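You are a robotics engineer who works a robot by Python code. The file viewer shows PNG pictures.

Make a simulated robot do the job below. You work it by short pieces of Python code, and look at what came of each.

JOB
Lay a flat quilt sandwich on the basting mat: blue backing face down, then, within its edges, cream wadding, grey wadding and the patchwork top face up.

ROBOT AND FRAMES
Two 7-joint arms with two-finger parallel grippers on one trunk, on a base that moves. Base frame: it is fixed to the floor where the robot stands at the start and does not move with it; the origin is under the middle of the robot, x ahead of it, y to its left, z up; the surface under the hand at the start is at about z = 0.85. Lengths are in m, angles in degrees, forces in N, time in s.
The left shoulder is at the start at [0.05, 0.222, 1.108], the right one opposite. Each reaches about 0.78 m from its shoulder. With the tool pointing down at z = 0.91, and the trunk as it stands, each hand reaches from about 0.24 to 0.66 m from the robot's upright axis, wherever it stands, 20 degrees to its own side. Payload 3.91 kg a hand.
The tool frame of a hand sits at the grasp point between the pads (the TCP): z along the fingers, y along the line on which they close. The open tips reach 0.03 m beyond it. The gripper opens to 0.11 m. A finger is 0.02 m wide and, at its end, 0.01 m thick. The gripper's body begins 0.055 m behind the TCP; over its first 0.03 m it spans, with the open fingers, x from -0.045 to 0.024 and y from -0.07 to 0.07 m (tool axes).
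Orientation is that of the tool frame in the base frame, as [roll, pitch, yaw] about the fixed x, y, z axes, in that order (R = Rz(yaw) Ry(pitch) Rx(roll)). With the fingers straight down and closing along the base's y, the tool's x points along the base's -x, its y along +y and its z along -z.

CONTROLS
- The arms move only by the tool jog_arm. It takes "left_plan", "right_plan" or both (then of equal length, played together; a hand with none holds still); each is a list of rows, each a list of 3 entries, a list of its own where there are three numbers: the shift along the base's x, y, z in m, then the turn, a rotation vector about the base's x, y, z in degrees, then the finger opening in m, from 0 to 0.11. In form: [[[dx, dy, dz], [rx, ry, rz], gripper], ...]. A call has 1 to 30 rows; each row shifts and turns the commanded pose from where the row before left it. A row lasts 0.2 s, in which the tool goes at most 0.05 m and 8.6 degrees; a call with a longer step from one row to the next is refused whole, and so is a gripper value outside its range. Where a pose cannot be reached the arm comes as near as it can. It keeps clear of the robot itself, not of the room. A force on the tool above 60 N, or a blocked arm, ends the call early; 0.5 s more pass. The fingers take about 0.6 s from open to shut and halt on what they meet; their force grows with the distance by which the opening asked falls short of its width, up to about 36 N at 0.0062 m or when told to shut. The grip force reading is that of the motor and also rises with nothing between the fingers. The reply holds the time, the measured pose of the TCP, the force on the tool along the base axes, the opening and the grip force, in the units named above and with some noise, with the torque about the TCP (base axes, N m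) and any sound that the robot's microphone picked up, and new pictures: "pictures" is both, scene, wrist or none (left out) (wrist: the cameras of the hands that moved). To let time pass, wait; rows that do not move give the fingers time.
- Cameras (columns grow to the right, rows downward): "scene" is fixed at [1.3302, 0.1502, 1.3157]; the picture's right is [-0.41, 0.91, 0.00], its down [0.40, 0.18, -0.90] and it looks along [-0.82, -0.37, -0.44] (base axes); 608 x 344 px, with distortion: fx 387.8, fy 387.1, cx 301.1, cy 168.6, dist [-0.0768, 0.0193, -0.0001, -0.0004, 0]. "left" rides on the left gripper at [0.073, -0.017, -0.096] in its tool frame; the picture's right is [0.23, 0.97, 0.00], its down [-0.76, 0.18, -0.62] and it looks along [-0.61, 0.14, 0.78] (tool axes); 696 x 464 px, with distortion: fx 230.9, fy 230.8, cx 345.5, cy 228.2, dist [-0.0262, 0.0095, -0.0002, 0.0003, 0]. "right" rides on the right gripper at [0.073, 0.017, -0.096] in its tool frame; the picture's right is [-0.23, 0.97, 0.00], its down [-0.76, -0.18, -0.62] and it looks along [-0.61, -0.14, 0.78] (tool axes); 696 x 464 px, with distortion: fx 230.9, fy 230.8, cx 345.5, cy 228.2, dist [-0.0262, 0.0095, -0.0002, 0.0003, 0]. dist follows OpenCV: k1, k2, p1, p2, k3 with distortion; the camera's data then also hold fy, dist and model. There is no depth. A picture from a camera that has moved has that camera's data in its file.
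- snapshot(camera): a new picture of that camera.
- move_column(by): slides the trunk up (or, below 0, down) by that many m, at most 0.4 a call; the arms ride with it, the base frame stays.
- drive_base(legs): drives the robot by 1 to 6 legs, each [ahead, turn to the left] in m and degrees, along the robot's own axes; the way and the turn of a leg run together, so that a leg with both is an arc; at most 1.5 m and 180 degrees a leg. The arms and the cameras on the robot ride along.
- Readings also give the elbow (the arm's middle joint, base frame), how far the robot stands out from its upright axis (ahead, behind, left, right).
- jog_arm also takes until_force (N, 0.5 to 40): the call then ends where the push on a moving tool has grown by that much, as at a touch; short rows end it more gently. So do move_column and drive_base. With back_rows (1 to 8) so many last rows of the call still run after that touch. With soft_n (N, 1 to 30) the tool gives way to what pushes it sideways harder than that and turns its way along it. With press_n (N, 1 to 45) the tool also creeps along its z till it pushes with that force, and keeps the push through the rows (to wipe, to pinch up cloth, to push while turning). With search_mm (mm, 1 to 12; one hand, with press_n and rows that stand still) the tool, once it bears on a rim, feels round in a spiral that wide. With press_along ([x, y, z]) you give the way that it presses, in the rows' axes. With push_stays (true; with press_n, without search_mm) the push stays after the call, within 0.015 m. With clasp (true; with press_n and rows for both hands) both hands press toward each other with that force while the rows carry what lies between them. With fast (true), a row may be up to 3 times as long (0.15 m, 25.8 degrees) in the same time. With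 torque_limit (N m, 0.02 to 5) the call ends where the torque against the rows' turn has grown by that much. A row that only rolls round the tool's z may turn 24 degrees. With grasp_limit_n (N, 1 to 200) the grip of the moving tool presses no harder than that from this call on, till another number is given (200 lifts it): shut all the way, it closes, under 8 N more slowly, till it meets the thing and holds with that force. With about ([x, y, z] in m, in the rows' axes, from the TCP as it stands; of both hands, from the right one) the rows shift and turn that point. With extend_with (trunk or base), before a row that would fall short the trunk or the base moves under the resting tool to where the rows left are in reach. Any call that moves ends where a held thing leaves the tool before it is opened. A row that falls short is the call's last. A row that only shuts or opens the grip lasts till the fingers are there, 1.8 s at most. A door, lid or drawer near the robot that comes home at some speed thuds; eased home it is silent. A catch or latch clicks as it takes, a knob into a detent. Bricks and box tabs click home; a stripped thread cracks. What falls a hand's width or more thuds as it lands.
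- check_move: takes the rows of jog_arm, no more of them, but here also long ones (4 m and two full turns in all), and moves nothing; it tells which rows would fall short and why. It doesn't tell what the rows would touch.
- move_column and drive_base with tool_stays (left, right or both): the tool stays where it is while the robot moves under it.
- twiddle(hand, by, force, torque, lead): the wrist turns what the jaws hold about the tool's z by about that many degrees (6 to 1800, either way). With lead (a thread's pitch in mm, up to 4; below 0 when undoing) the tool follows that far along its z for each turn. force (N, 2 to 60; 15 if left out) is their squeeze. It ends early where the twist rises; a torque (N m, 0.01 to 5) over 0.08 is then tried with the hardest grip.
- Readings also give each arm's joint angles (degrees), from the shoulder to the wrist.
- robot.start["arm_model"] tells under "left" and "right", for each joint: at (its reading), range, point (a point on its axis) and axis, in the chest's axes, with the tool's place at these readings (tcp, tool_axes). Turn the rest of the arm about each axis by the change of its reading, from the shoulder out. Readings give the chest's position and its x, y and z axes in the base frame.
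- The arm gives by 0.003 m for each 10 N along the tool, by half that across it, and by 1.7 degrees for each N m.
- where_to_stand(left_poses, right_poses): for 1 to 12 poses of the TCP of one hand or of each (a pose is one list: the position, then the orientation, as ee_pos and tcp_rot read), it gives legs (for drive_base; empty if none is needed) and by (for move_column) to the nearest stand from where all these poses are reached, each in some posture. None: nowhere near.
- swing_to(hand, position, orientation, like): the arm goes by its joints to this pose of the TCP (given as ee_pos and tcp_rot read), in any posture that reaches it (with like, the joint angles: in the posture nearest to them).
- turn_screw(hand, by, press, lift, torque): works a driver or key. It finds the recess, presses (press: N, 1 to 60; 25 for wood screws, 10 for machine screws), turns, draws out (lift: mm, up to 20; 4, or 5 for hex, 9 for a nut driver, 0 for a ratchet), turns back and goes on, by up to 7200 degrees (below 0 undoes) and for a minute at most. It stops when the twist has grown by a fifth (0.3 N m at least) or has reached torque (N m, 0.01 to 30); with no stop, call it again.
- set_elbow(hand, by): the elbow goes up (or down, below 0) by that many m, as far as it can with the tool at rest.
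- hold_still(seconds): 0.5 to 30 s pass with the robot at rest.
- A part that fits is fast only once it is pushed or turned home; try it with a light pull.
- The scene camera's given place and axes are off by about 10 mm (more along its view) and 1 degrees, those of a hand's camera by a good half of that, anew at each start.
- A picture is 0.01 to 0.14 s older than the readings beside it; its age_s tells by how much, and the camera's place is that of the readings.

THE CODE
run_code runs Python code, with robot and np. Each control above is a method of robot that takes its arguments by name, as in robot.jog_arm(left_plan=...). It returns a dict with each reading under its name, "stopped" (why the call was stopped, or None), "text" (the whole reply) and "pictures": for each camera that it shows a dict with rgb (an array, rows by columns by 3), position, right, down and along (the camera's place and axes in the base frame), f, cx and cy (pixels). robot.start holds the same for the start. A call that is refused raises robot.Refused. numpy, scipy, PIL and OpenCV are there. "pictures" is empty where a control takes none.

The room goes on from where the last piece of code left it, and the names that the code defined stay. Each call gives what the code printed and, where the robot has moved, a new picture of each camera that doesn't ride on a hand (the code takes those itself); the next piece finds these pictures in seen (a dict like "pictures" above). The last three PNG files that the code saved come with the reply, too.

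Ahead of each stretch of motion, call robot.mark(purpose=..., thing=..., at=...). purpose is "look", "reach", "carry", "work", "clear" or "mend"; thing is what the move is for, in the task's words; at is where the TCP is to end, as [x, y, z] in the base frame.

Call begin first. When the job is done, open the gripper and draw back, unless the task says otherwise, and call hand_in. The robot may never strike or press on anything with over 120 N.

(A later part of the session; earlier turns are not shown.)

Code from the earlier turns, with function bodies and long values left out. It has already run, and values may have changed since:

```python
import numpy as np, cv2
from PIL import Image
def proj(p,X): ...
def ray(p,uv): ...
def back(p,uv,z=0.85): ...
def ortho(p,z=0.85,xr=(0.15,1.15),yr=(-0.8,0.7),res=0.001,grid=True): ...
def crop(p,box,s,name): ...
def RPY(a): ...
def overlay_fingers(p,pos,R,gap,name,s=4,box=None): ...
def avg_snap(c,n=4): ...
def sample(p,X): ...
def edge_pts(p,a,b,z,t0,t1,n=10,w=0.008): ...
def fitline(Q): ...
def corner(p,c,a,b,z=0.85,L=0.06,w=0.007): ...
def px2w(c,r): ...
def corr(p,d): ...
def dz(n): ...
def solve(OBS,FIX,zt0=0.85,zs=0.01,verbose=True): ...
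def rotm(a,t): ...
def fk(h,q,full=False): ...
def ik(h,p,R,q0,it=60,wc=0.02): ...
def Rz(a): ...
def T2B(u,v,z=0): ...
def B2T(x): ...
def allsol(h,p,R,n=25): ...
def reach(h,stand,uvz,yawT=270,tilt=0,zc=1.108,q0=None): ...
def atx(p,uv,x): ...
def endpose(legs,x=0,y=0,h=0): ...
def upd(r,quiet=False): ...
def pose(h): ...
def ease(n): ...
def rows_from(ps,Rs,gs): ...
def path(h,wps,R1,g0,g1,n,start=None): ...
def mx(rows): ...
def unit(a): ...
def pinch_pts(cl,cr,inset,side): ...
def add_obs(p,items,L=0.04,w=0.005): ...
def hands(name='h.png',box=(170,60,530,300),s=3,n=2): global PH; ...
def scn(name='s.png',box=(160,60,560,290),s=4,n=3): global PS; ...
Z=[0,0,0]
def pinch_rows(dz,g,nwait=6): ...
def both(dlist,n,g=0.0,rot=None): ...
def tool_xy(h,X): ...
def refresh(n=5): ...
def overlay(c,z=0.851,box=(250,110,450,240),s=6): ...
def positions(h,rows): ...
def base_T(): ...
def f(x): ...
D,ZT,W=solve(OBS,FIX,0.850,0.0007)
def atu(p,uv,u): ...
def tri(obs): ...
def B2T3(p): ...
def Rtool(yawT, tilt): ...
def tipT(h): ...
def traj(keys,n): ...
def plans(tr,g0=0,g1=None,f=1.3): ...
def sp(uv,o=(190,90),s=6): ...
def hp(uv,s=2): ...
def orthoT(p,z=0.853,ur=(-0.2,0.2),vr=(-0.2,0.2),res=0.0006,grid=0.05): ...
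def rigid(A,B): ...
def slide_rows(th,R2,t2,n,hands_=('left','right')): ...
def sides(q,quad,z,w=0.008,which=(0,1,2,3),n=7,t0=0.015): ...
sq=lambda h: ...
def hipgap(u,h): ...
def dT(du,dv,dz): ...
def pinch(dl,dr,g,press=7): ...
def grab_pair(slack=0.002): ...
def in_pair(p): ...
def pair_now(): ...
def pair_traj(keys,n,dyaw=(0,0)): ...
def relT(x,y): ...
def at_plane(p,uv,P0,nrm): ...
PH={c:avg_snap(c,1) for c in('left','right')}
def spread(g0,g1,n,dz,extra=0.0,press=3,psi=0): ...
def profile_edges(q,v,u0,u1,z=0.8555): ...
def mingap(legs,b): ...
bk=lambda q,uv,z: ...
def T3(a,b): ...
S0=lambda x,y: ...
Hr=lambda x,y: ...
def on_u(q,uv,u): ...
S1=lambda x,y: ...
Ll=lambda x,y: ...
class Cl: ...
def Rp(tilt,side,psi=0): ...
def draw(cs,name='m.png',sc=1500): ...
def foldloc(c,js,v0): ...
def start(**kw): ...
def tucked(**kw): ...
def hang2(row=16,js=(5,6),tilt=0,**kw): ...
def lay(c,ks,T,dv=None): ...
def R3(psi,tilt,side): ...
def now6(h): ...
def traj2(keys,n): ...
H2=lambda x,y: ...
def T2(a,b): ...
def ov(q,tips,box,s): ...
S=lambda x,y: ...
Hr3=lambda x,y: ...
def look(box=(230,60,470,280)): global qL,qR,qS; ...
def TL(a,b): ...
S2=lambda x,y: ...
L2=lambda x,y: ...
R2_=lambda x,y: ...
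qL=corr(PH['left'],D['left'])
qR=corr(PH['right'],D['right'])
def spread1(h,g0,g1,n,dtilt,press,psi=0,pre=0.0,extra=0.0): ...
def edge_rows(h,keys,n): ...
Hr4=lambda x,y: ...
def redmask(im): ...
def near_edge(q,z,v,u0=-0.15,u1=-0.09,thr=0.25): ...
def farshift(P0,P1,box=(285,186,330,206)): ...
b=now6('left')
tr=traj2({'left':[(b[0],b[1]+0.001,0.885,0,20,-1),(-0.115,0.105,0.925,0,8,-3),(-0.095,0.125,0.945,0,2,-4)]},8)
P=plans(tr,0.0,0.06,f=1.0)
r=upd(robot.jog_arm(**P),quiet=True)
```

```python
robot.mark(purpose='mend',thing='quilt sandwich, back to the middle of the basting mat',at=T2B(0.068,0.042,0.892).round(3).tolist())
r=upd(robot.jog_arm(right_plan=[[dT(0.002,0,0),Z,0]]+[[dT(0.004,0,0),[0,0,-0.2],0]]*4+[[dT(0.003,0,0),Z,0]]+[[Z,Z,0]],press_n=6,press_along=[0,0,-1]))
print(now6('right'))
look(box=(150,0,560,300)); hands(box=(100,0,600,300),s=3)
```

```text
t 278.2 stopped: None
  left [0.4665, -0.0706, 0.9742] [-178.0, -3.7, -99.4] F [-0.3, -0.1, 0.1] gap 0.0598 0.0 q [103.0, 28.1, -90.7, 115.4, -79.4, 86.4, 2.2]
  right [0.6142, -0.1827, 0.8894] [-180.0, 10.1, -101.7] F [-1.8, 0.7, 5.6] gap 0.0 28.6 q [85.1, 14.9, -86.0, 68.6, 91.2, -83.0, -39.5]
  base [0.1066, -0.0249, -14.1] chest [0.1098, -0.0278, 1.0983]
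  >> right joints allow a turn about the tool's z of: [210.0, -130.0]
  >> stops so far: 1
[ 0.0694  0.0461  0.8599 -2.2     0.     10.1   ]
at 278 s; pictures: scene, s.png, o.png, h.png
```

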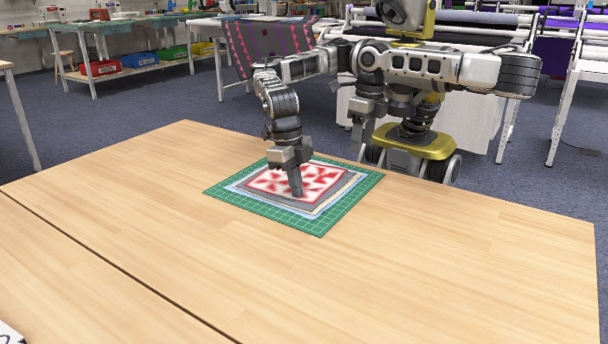

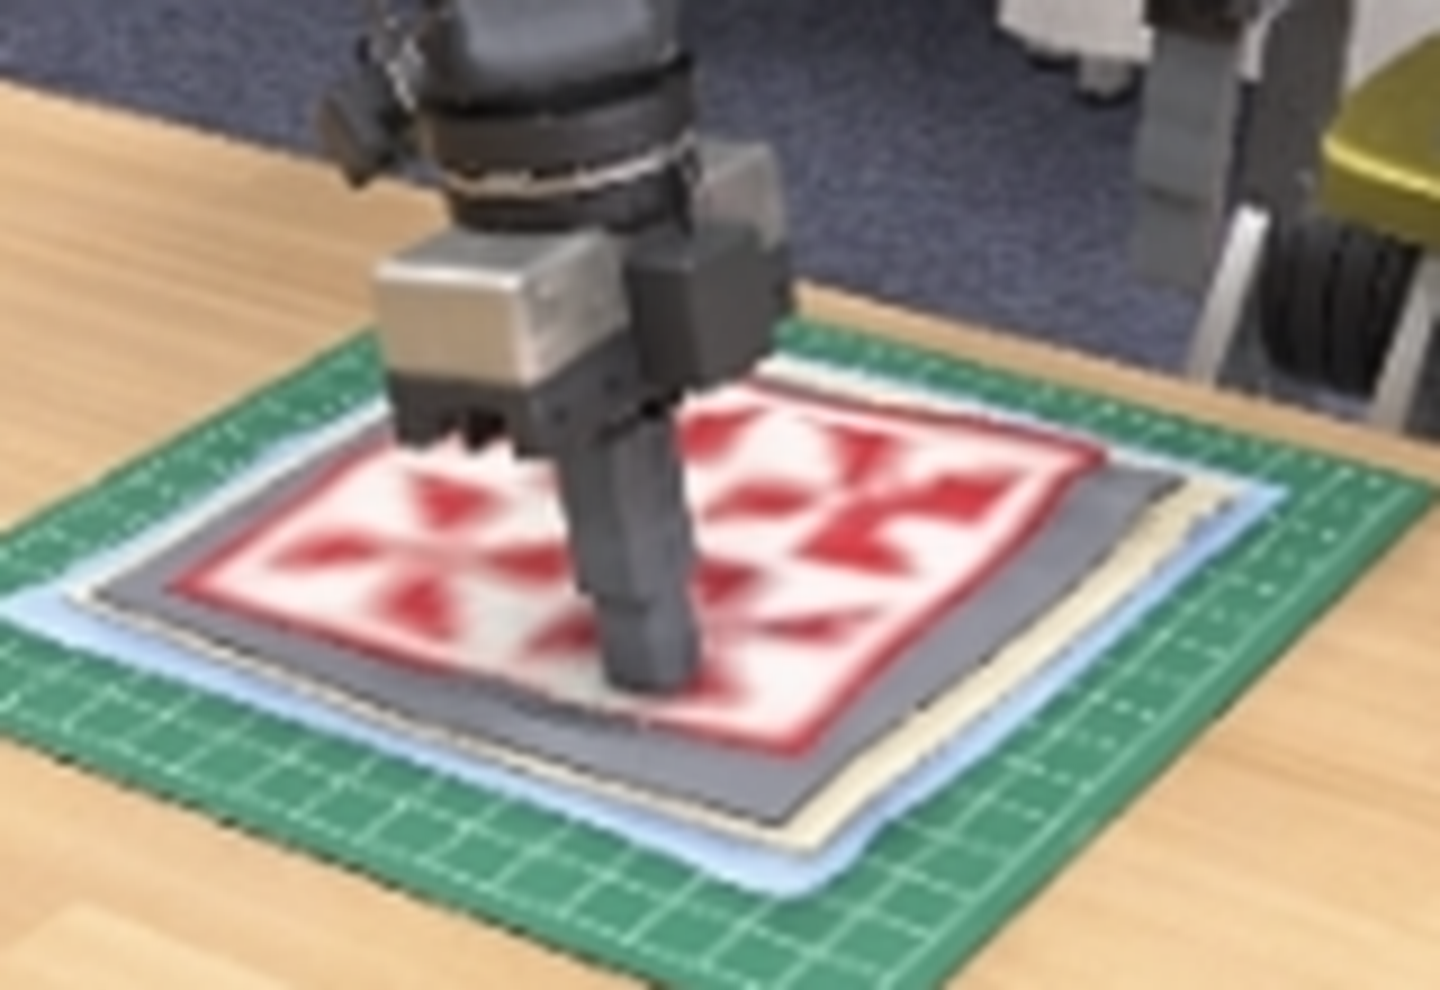

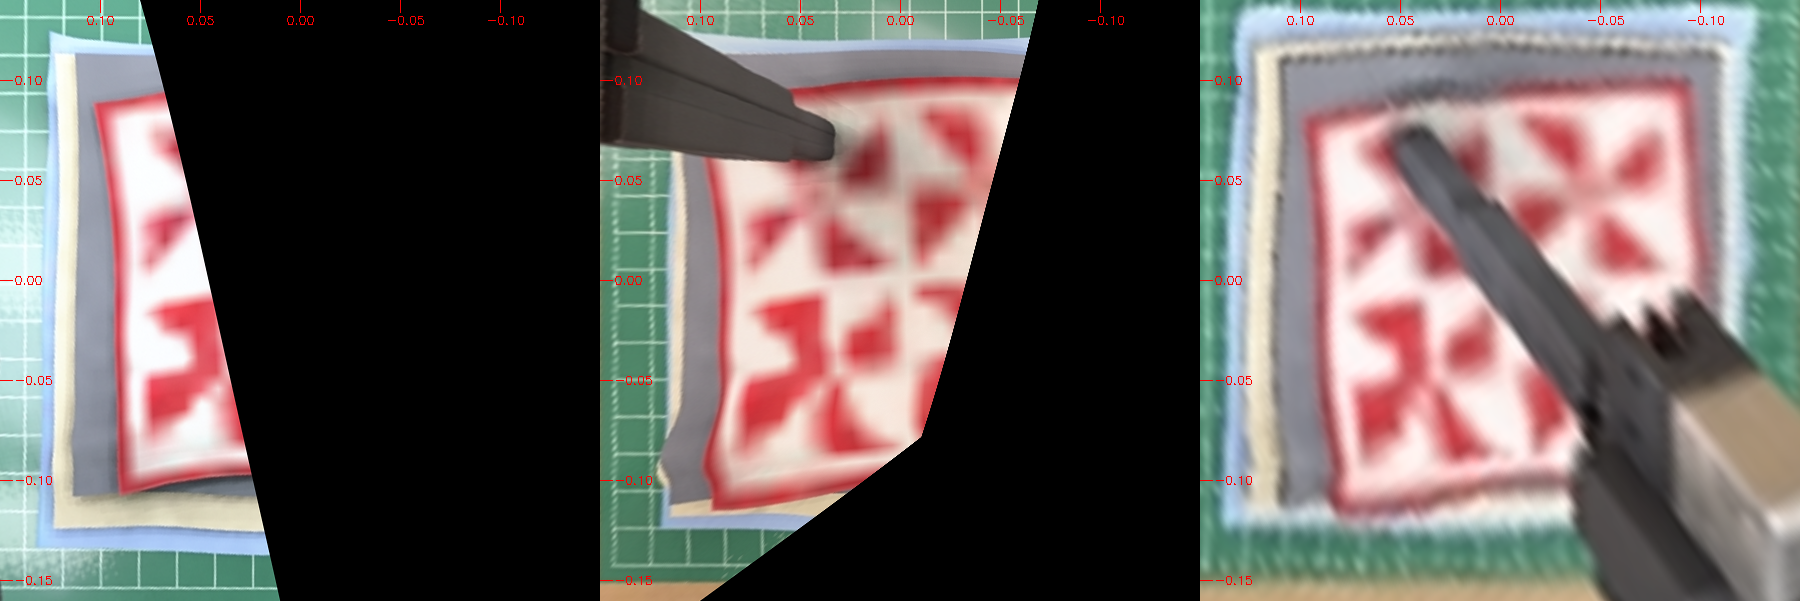

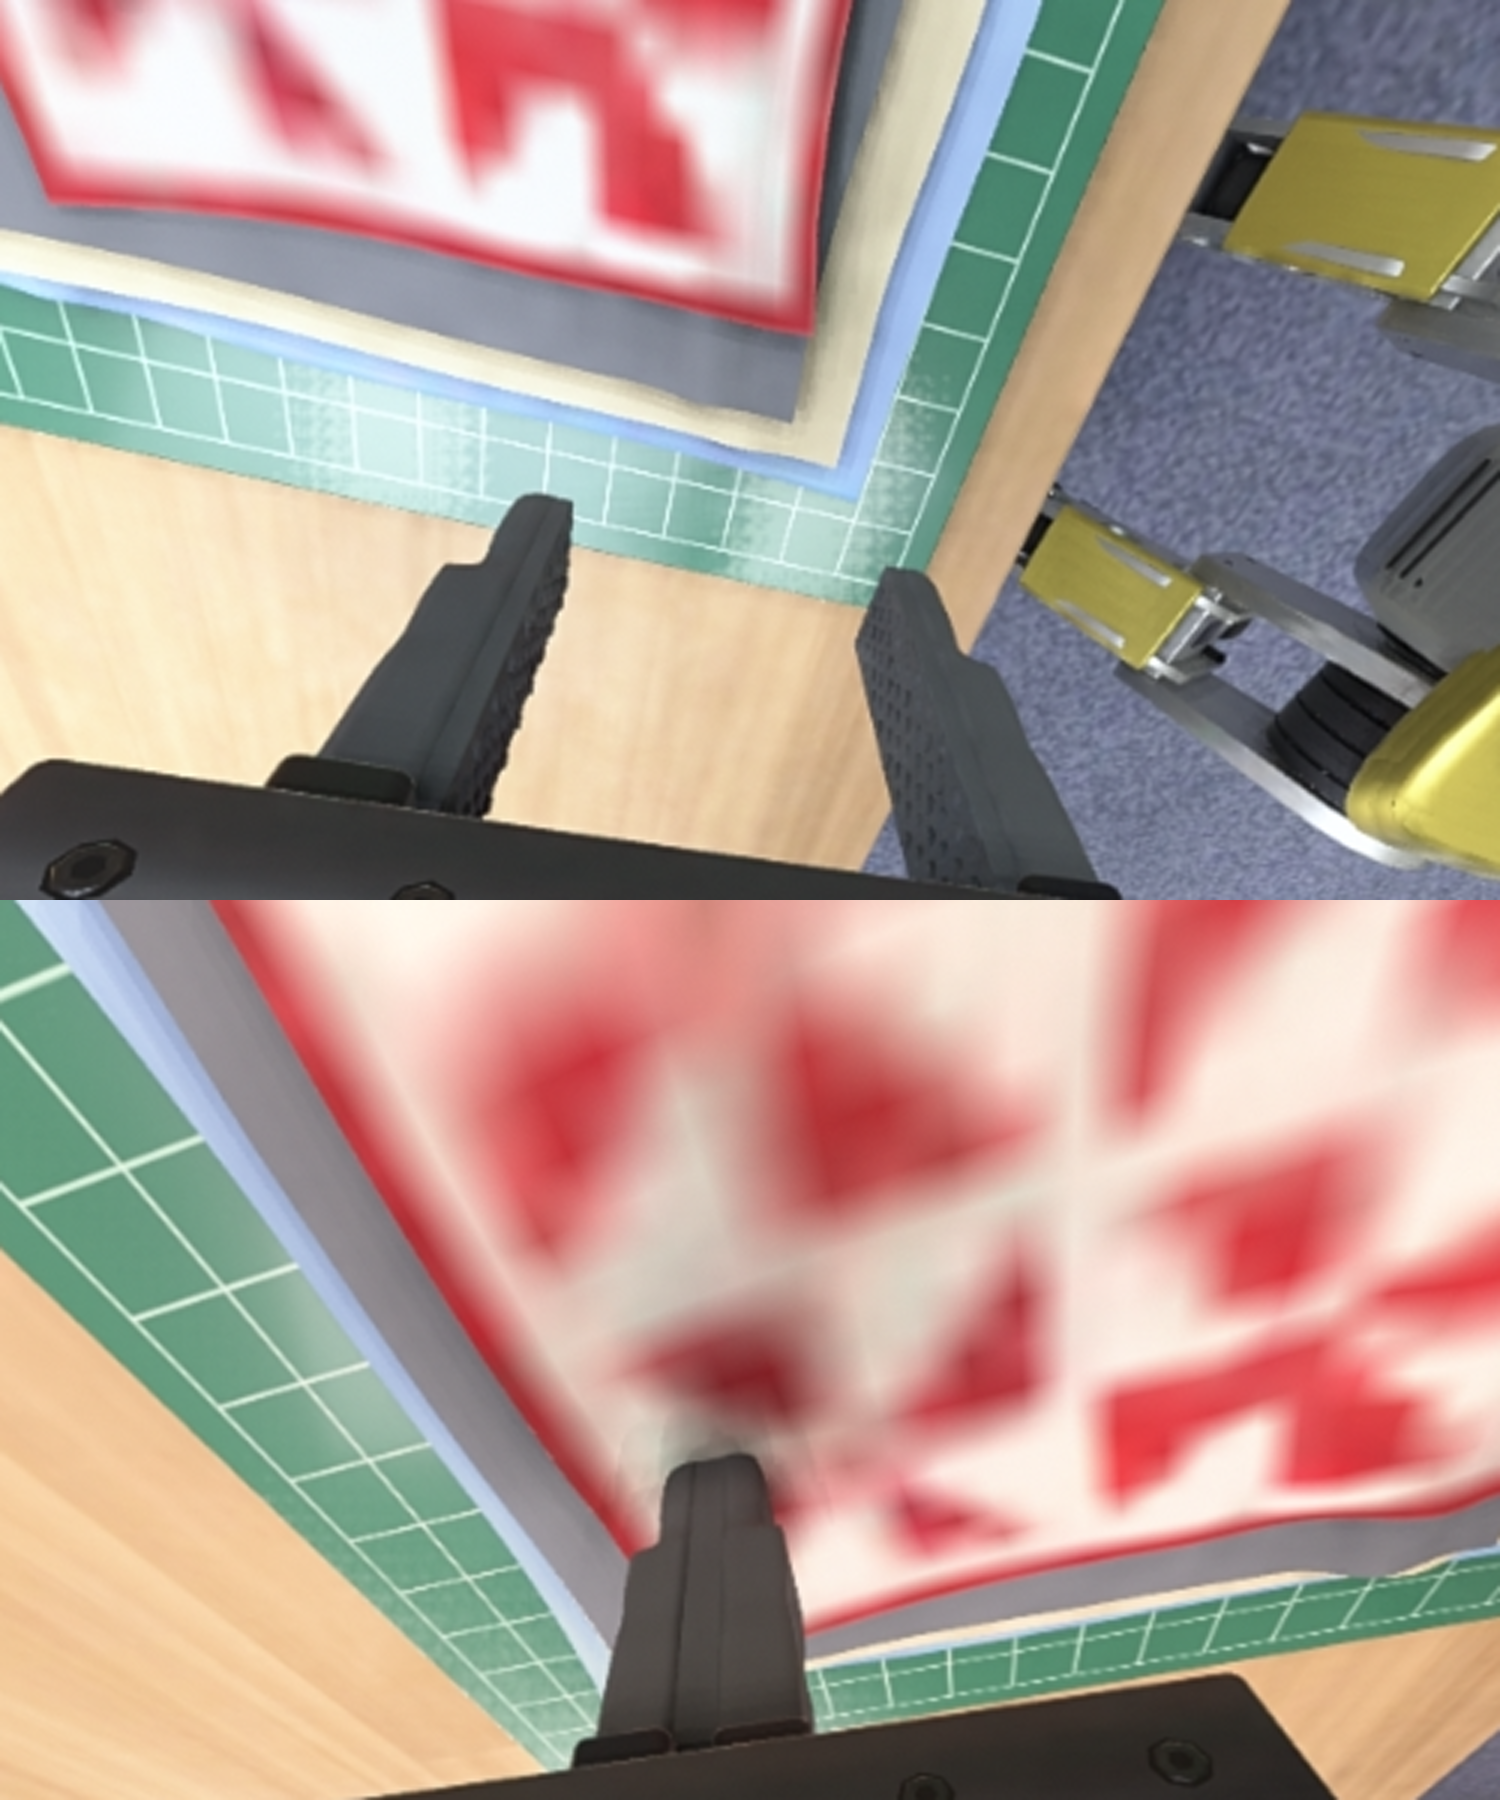

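```python
a=now6('right')
tr=traj2({'right':[(a[0],a[1]-0.002,0.885,a[3],0,10),(0.02,-0.05,0.945,-1,1,7),(-0.09,-0.15,0.975,0,2,4)]},12)
P=plans(tr,0.0,0.06)
P['right_plan']=[[x[0],x[1],(0 if i<2 else min(0.08,0.012*(i-1)))] for i,x in enumerate(P['right_plan'])]
print(robot.check_move(**P)['text'][:300])
robot.mark(purpose='clear',thing='quilt sandwich',at=tr['right'][0][-1].round(3).tolist())
r=upd(robot.jog_arm(**P)); print(now6('right'))
look(box=(150,0,560,300)); hands(box=(100,0,600,300),s=3)
```

```text
every row is in reach
t 281.0 stopped: None
  left [0.467, -0.0704, 0.9742] [-178.0, -3.7, -99.4] F [-1.3, 0.4, -0.2] gap 0.0598 0.0 q [103.3, 28.2, -90.4, 115.3, -79.0, 86.7, 2.1]
  right [0.4233, -0.3458, 1.0021] [-178.0, 3.8, -99.4] F [0.4, -0.1, 0.2] gap 0.08 0.1 q [97.1, 60.3, -78.9, 116.7, 101.8, -99.5, -36.7]
  base [0.1066, -0.0249, -14.1] chest [0.1094, -0.0289, 1.0952]
  >> right joints allow a turn about the tool's z of: [210.0, -130.0]
  >> stops so far: 1
[-0.0911 -0.1495  0.9722  0.1     2.      3.8   ]
at 281 s; pictures: scene, s.png, o.png, h.png
```

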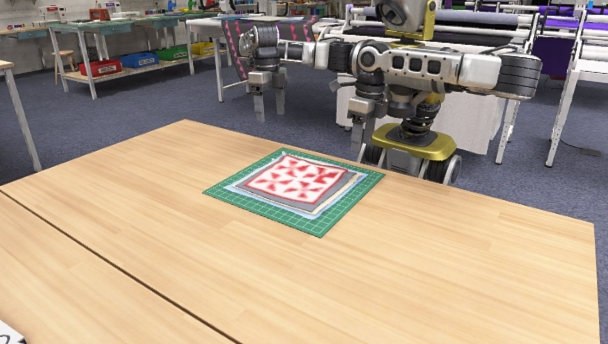

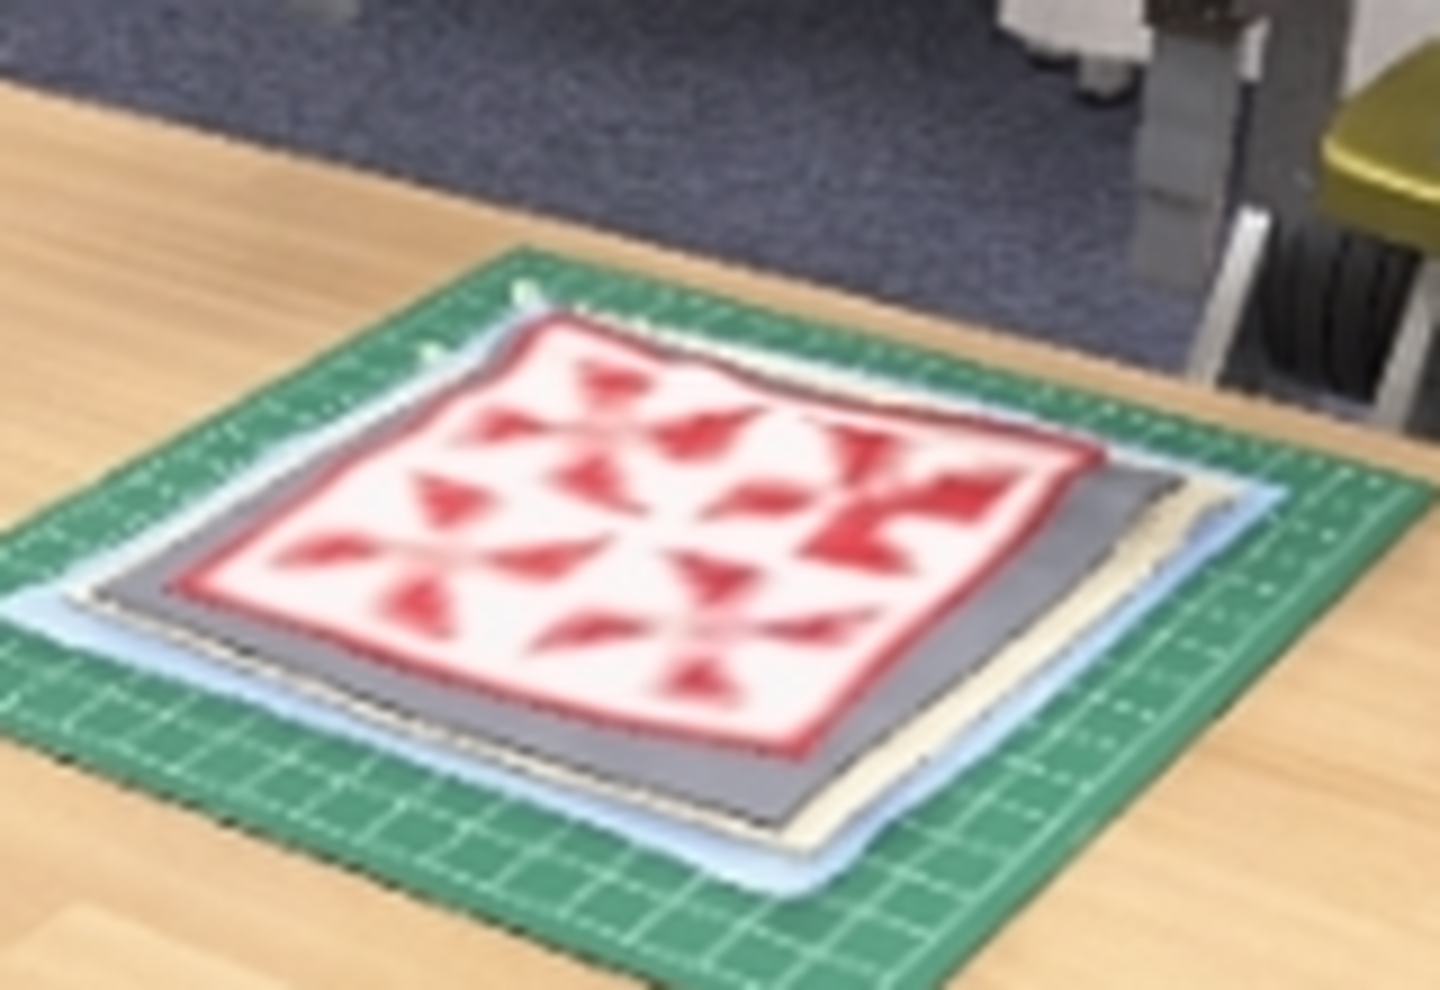

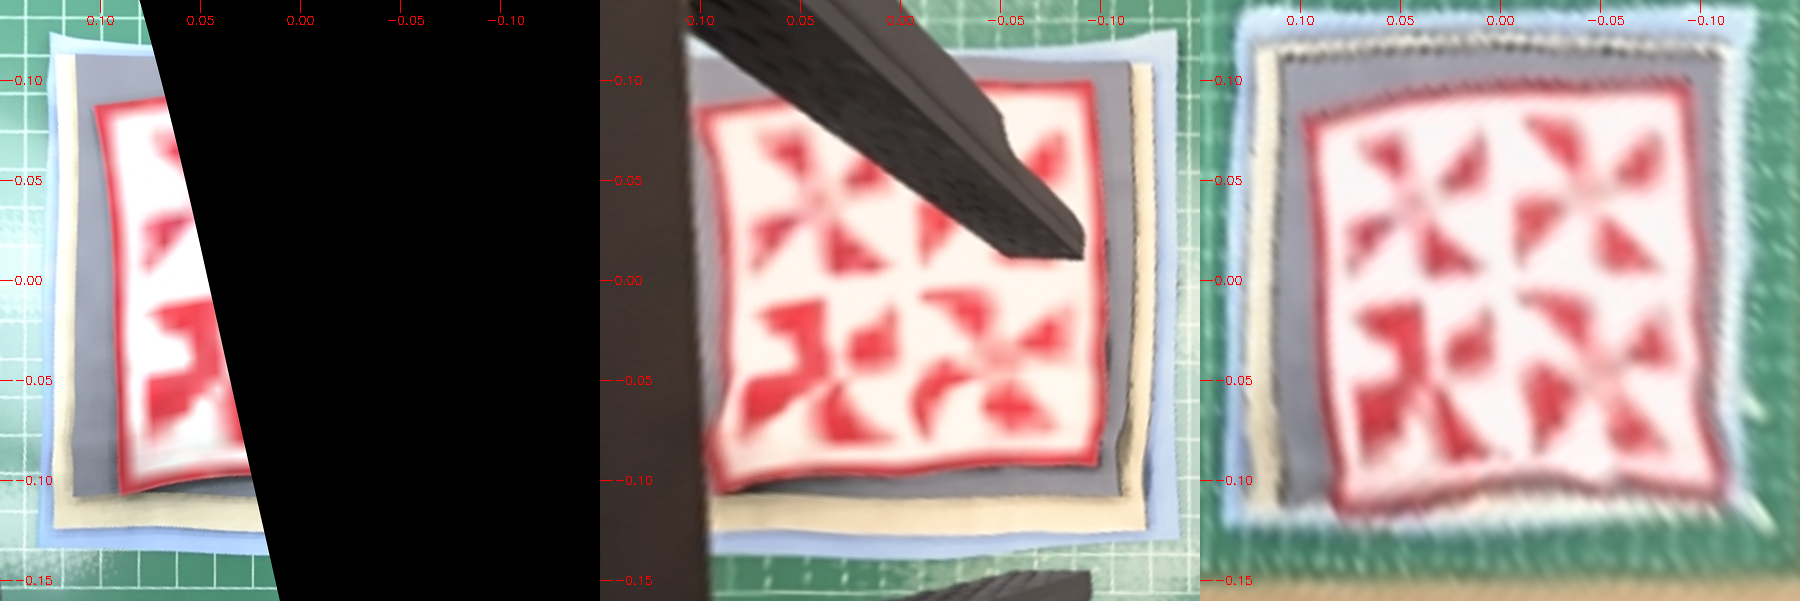

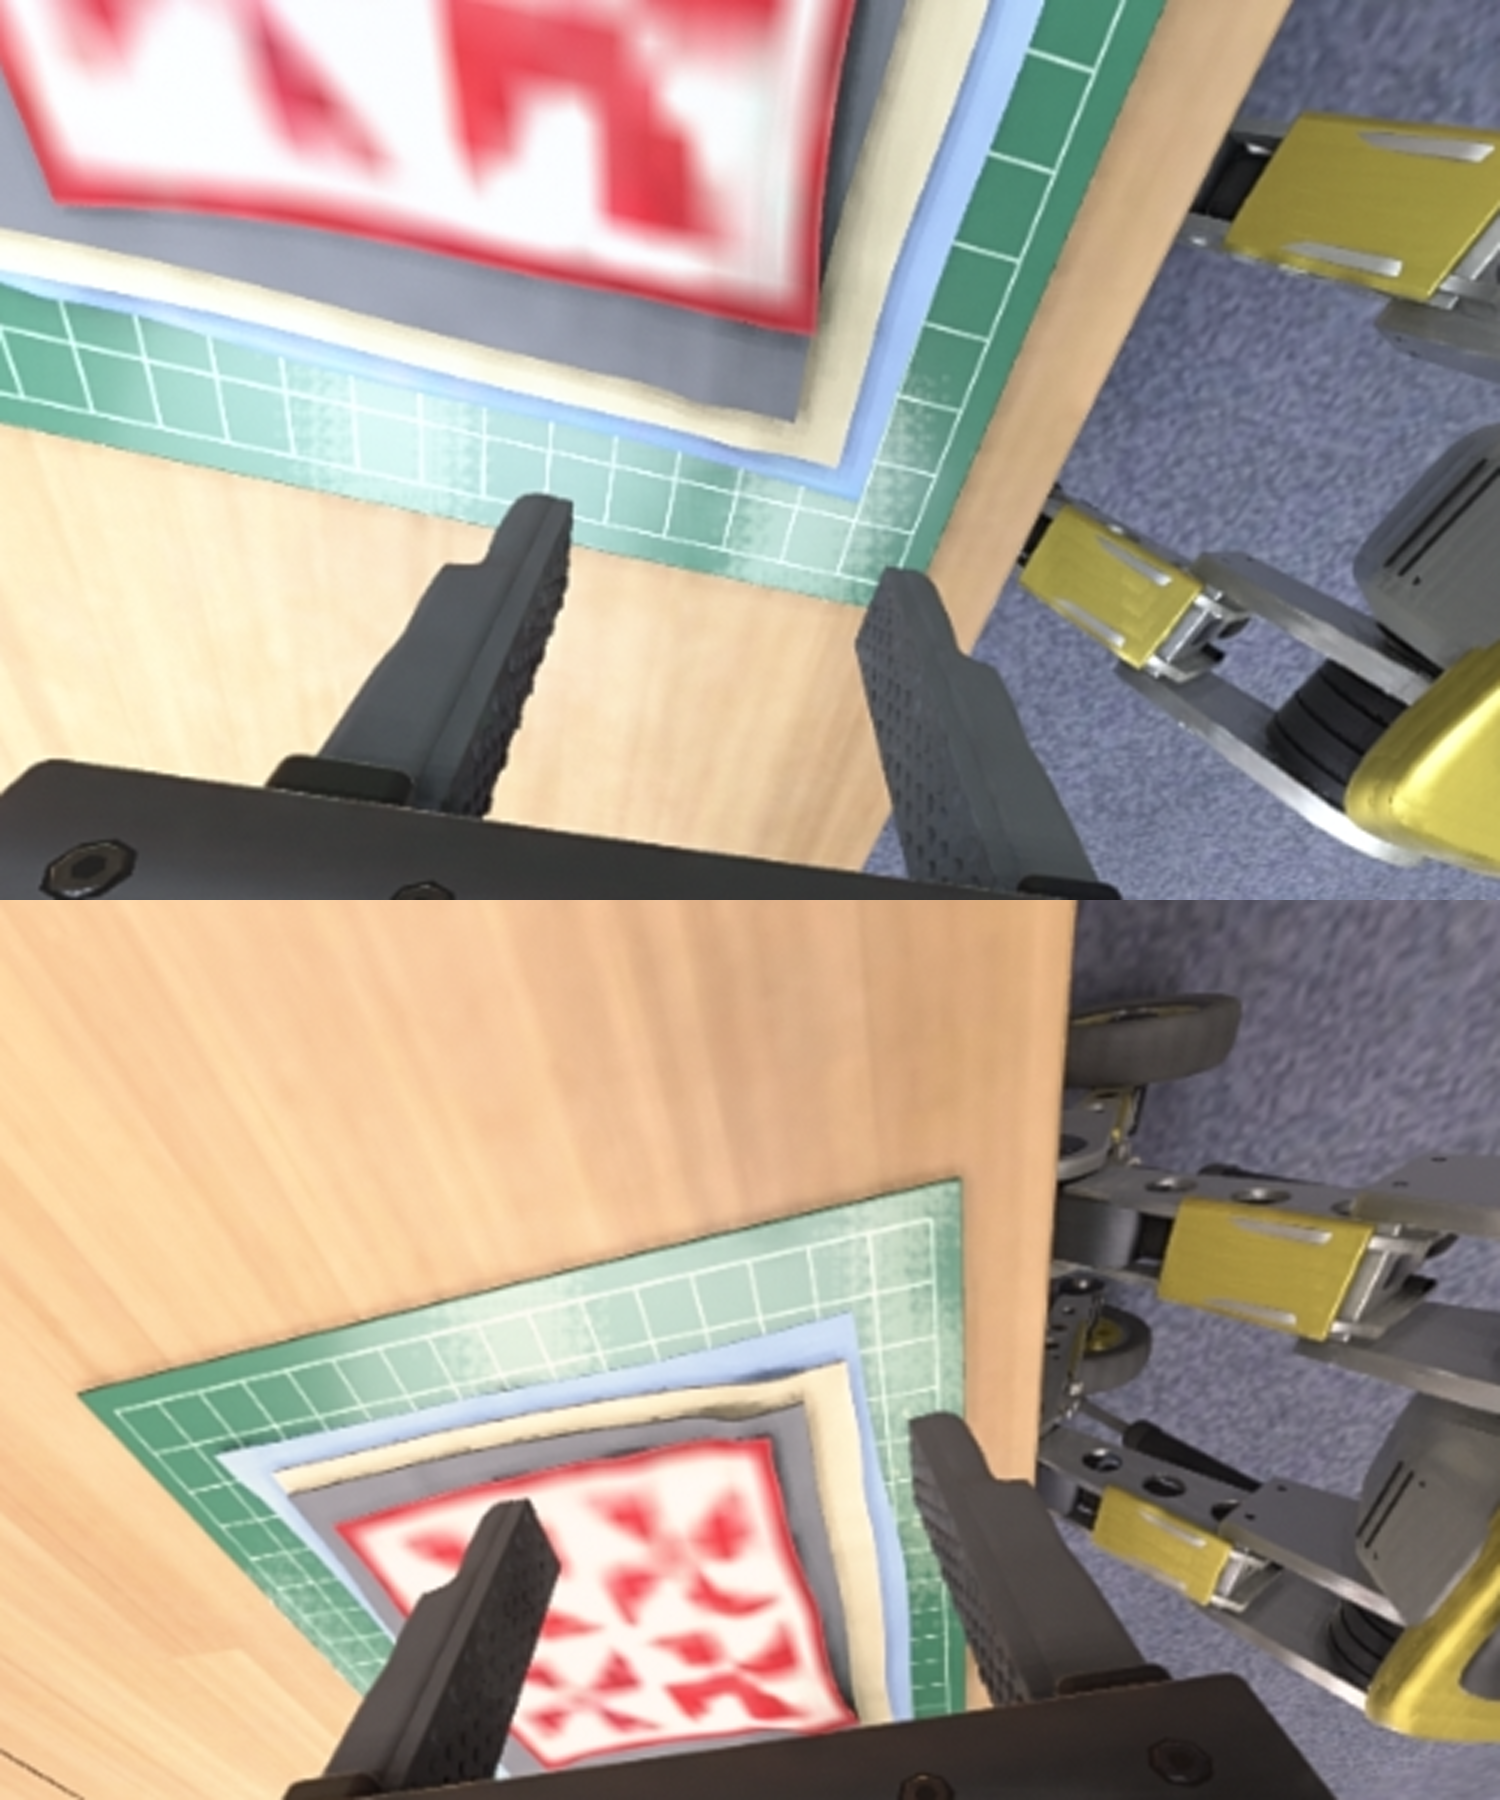

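```python
PS=avg_snap('scene',12); qS=corr(PS,D['scene'])
crop(PH['right'],(160,110,430,300),6,'b.png')
crop(PH['left'],(60,0,460,200),4,'a.png')
s0=robot.start['pictures']['scene']['rgb']
Image.fromarray(np.vstack([s0,PS['rgb']])).resize((1216,1376),Image.BICUBIC).save('s.png')
```

```text
at 281 s; pictures: b.png, a.png, s.png
```

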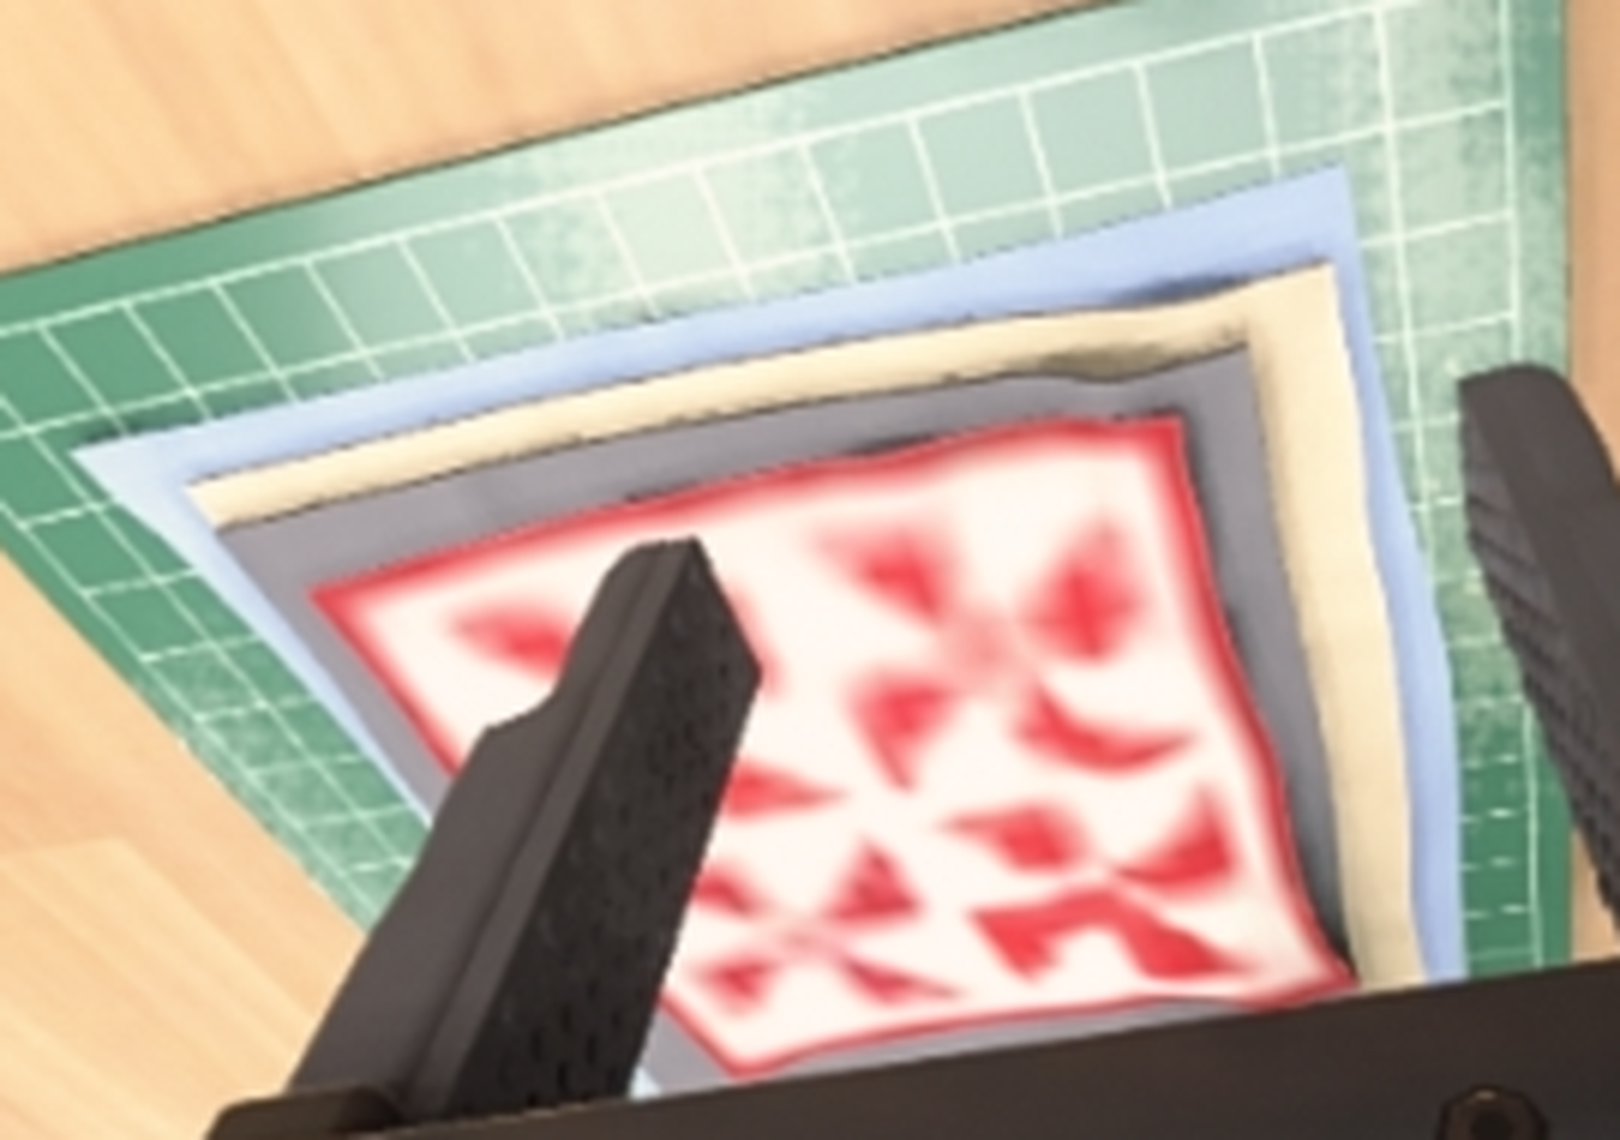

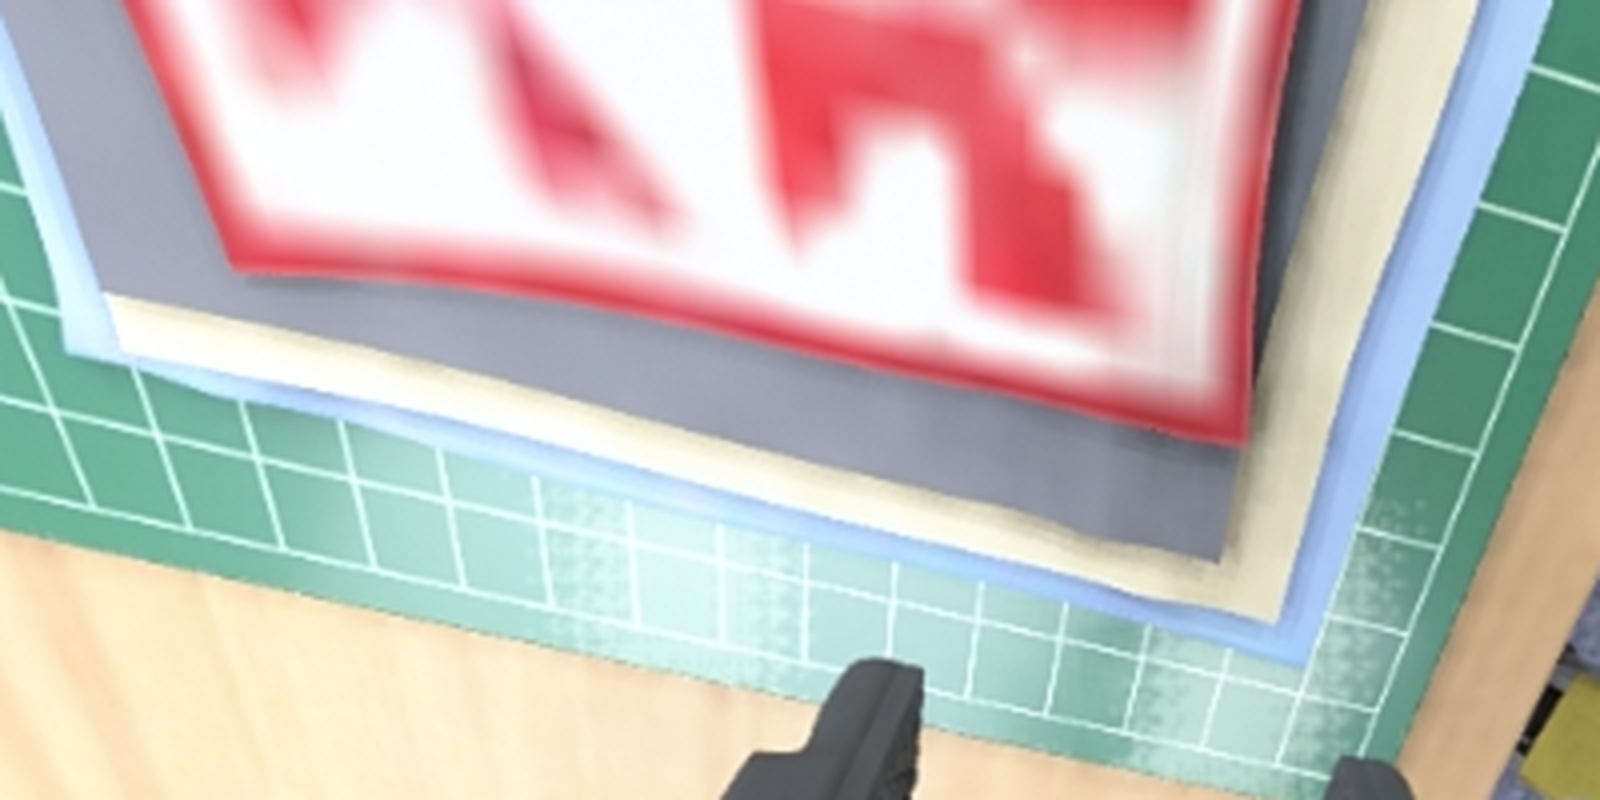

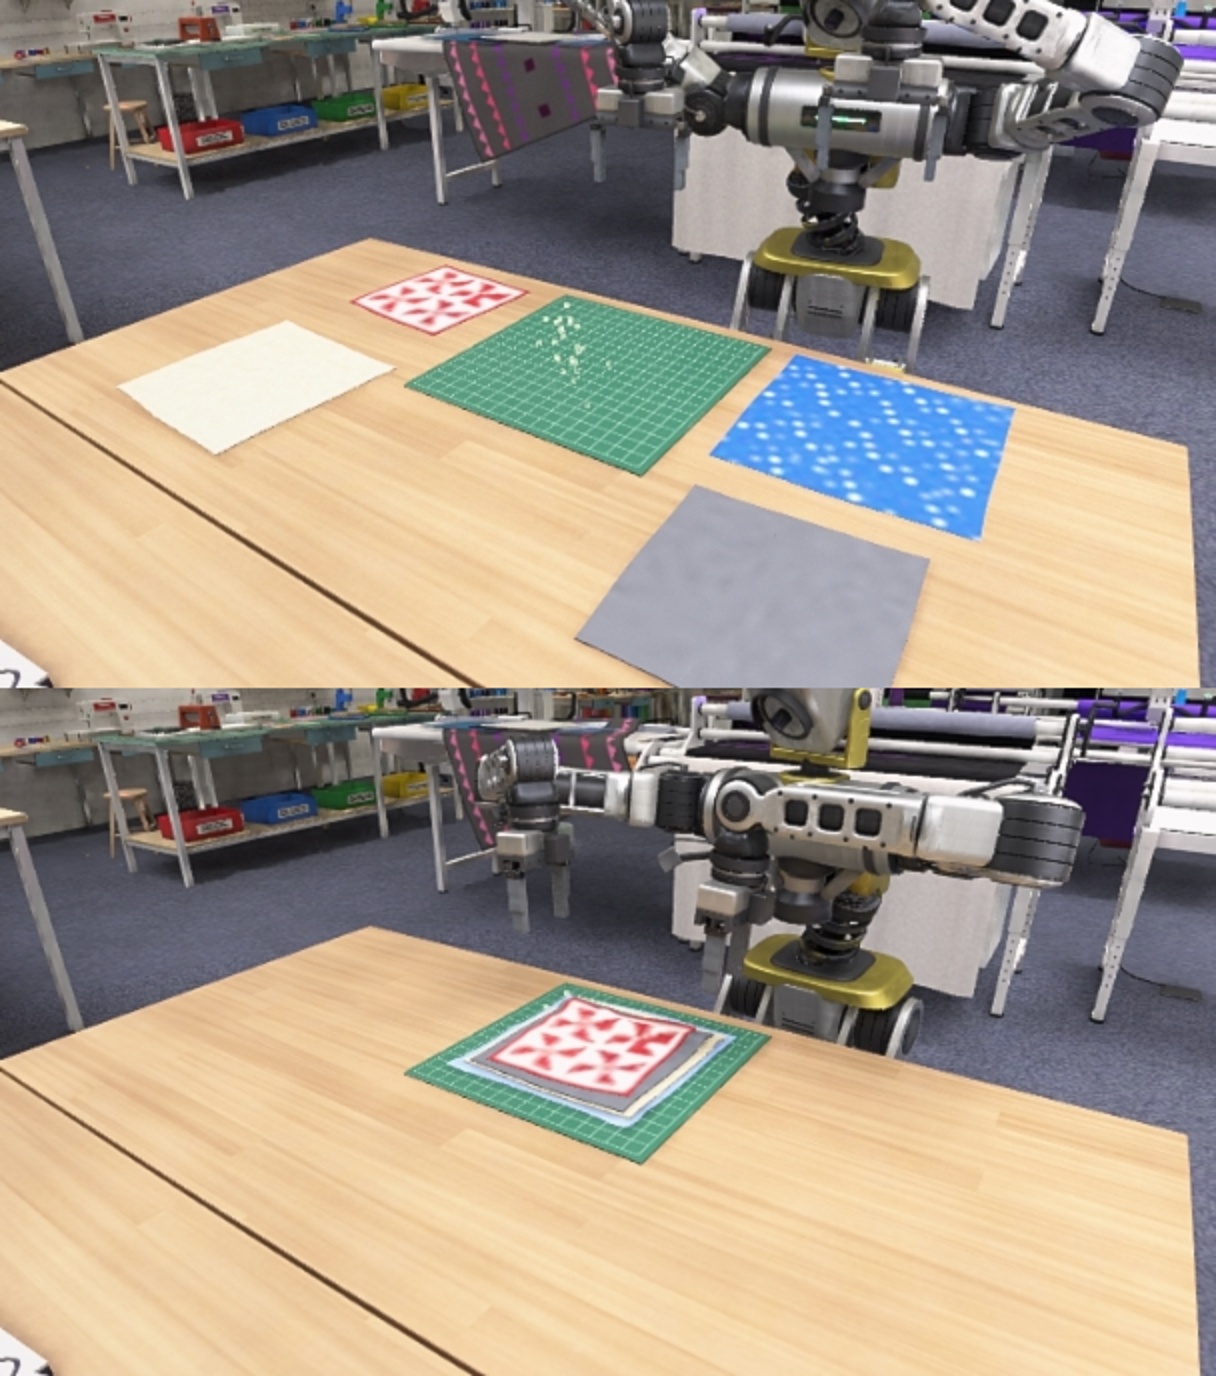

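```python
R_=lambda p: sp(p,(160,110),6); L_=lambda p: sp(p,(60,0),4); S_=lambda p: sp(p,(225,120),9)
def tt(*obs):
    X=tri(list(obs)); return B2T3(X).round(4),[np.linalg.norm(proj(q,X[None])[0]-uv).round(1) for q,uv in obs]
print('top NL',tt((qL,L_((1247,445))),(qR,R_((1357,985))),(qS,S_((1112,455)))))
print('top FL',tt((qL,L_((232,270))),(qR,R_((742,1083))),(qS,S_((805,762)))))
print('top NR',tt((qR,R_((1180,420))),(qS,S_((552,307)))))
print('top FR',tt((qR,R_((308,594))),(qS,S_((165,590)))))
for n,q,f,z,pts in (('backing',qR,R_,0.854,[(1342,166),(72,455)]),('cream',qR,R_,0.857,[(1332,263),(186,486)]),('grey',qR,R_,0.860,[(1247,346),(215,531)]),
                    ('backing',qL,L_,0.854,[(1305,668),(62,351)]),('cream',qL,L_,0.857,[(1278,623),(122,352)]),('grey',qL,L_,0.860,[(1220,563),(103,291)])):
    print(n,[bk(q,f(p),z).round(4)[:2].tolist() for p in pts])
print('backing FL',tt((qL,L_((62,351))),(qS,S_((800,902)))))
print('cream FL',tt((qL,L_((122,352))),(qS,S_((812,853)))))
```

```text
top NL (array([-0.1073,  0.0889,  0.8642]), [np.float64(0.9), np.float64(0.6), np.float64(0.3)])
top FL (array([0.0843, 0.1024, 0.8632]), [np.float64(1.8), np.float64(0.8), np.float64(0.3)])
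top NR (array([-0.0941, -0.1024,  0.8705]), [np.float64(0.5), np.float64(0.2)])
top FR (array([ 0.1001, -0.0949,  0.8604]), [np.float64(0.3), np.float64(0.1)])
backing [[-0.1292, -0.1366], [0.1326, -0.1343]]
cream [[-0.1252, -0.1207], [0.1113, -0.1238]]
grey [[-0.1078, -0.1094], [0.1099, -0.1141]]
backing [[-0.1354, 0.1339], [0.132, 0.1273]]
cream [[-0.1253, 0.1243], [0.1172, 0.1239]]
grey [[-0.1085, 0.1138], [0.1137, 0.1128]]
backing FL (array([0.1294, 0.1273, 0.8561]), [np.float64(1.3), np.float64(0.3)])
cream FL (array([0.1146, 0.1227, 0.86  ]), [np.float64(0.7), np.float64(0.2)])
at 281 s; pictures: none, as the robot has not moved
```

```python
tr=traj2({'left':[(-0.11,0.165,0.975,0,2,-4),(-0.12,0.20,0.99,0,2,-4)]},6)
P=plans(tr,0.06,0.08)
print(robot.check_move(**P)['text'][:300])
robot.mark(purpose='clear',thing='quilt sandwich',at=tr['left'][0][-1].round(3).tolist())
r=upd(robot.jog_arm(**P))
look(box=(150,0,560,300)); scn(box=(195,120,395,245),s=7,n=8)
```

```text
every row is in reach
t 282.9 stopped: None
  left [0.4521, 0.0084, 1.0195] [-178.0, -4.4, -99.9] F [0.0, 0.5, -0.2] gap 0.0804 0.0 q [107.8, 44.2, -84.9, 126.2, -71.0, 91.8, -1.9]
  right [0.4238, -0.3457, 1.0019] [-178.1, 3.9, -99.4] F [0.4, 0.3, -0.6] gap 0.08 0.1 q [97.7, 60.5, -80.4, 116.8, 101.7, -98.5, -36.8]
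  base [0.1066, -0.0249, -14.1] chest [0.1102, -0.0277, 1.0989]
  >> left joints allow a turn about the tool's z of: [170.0, -180.0]
  >> stops so far: 1
at 283 s; pictures: scene, o.png, s.png
```

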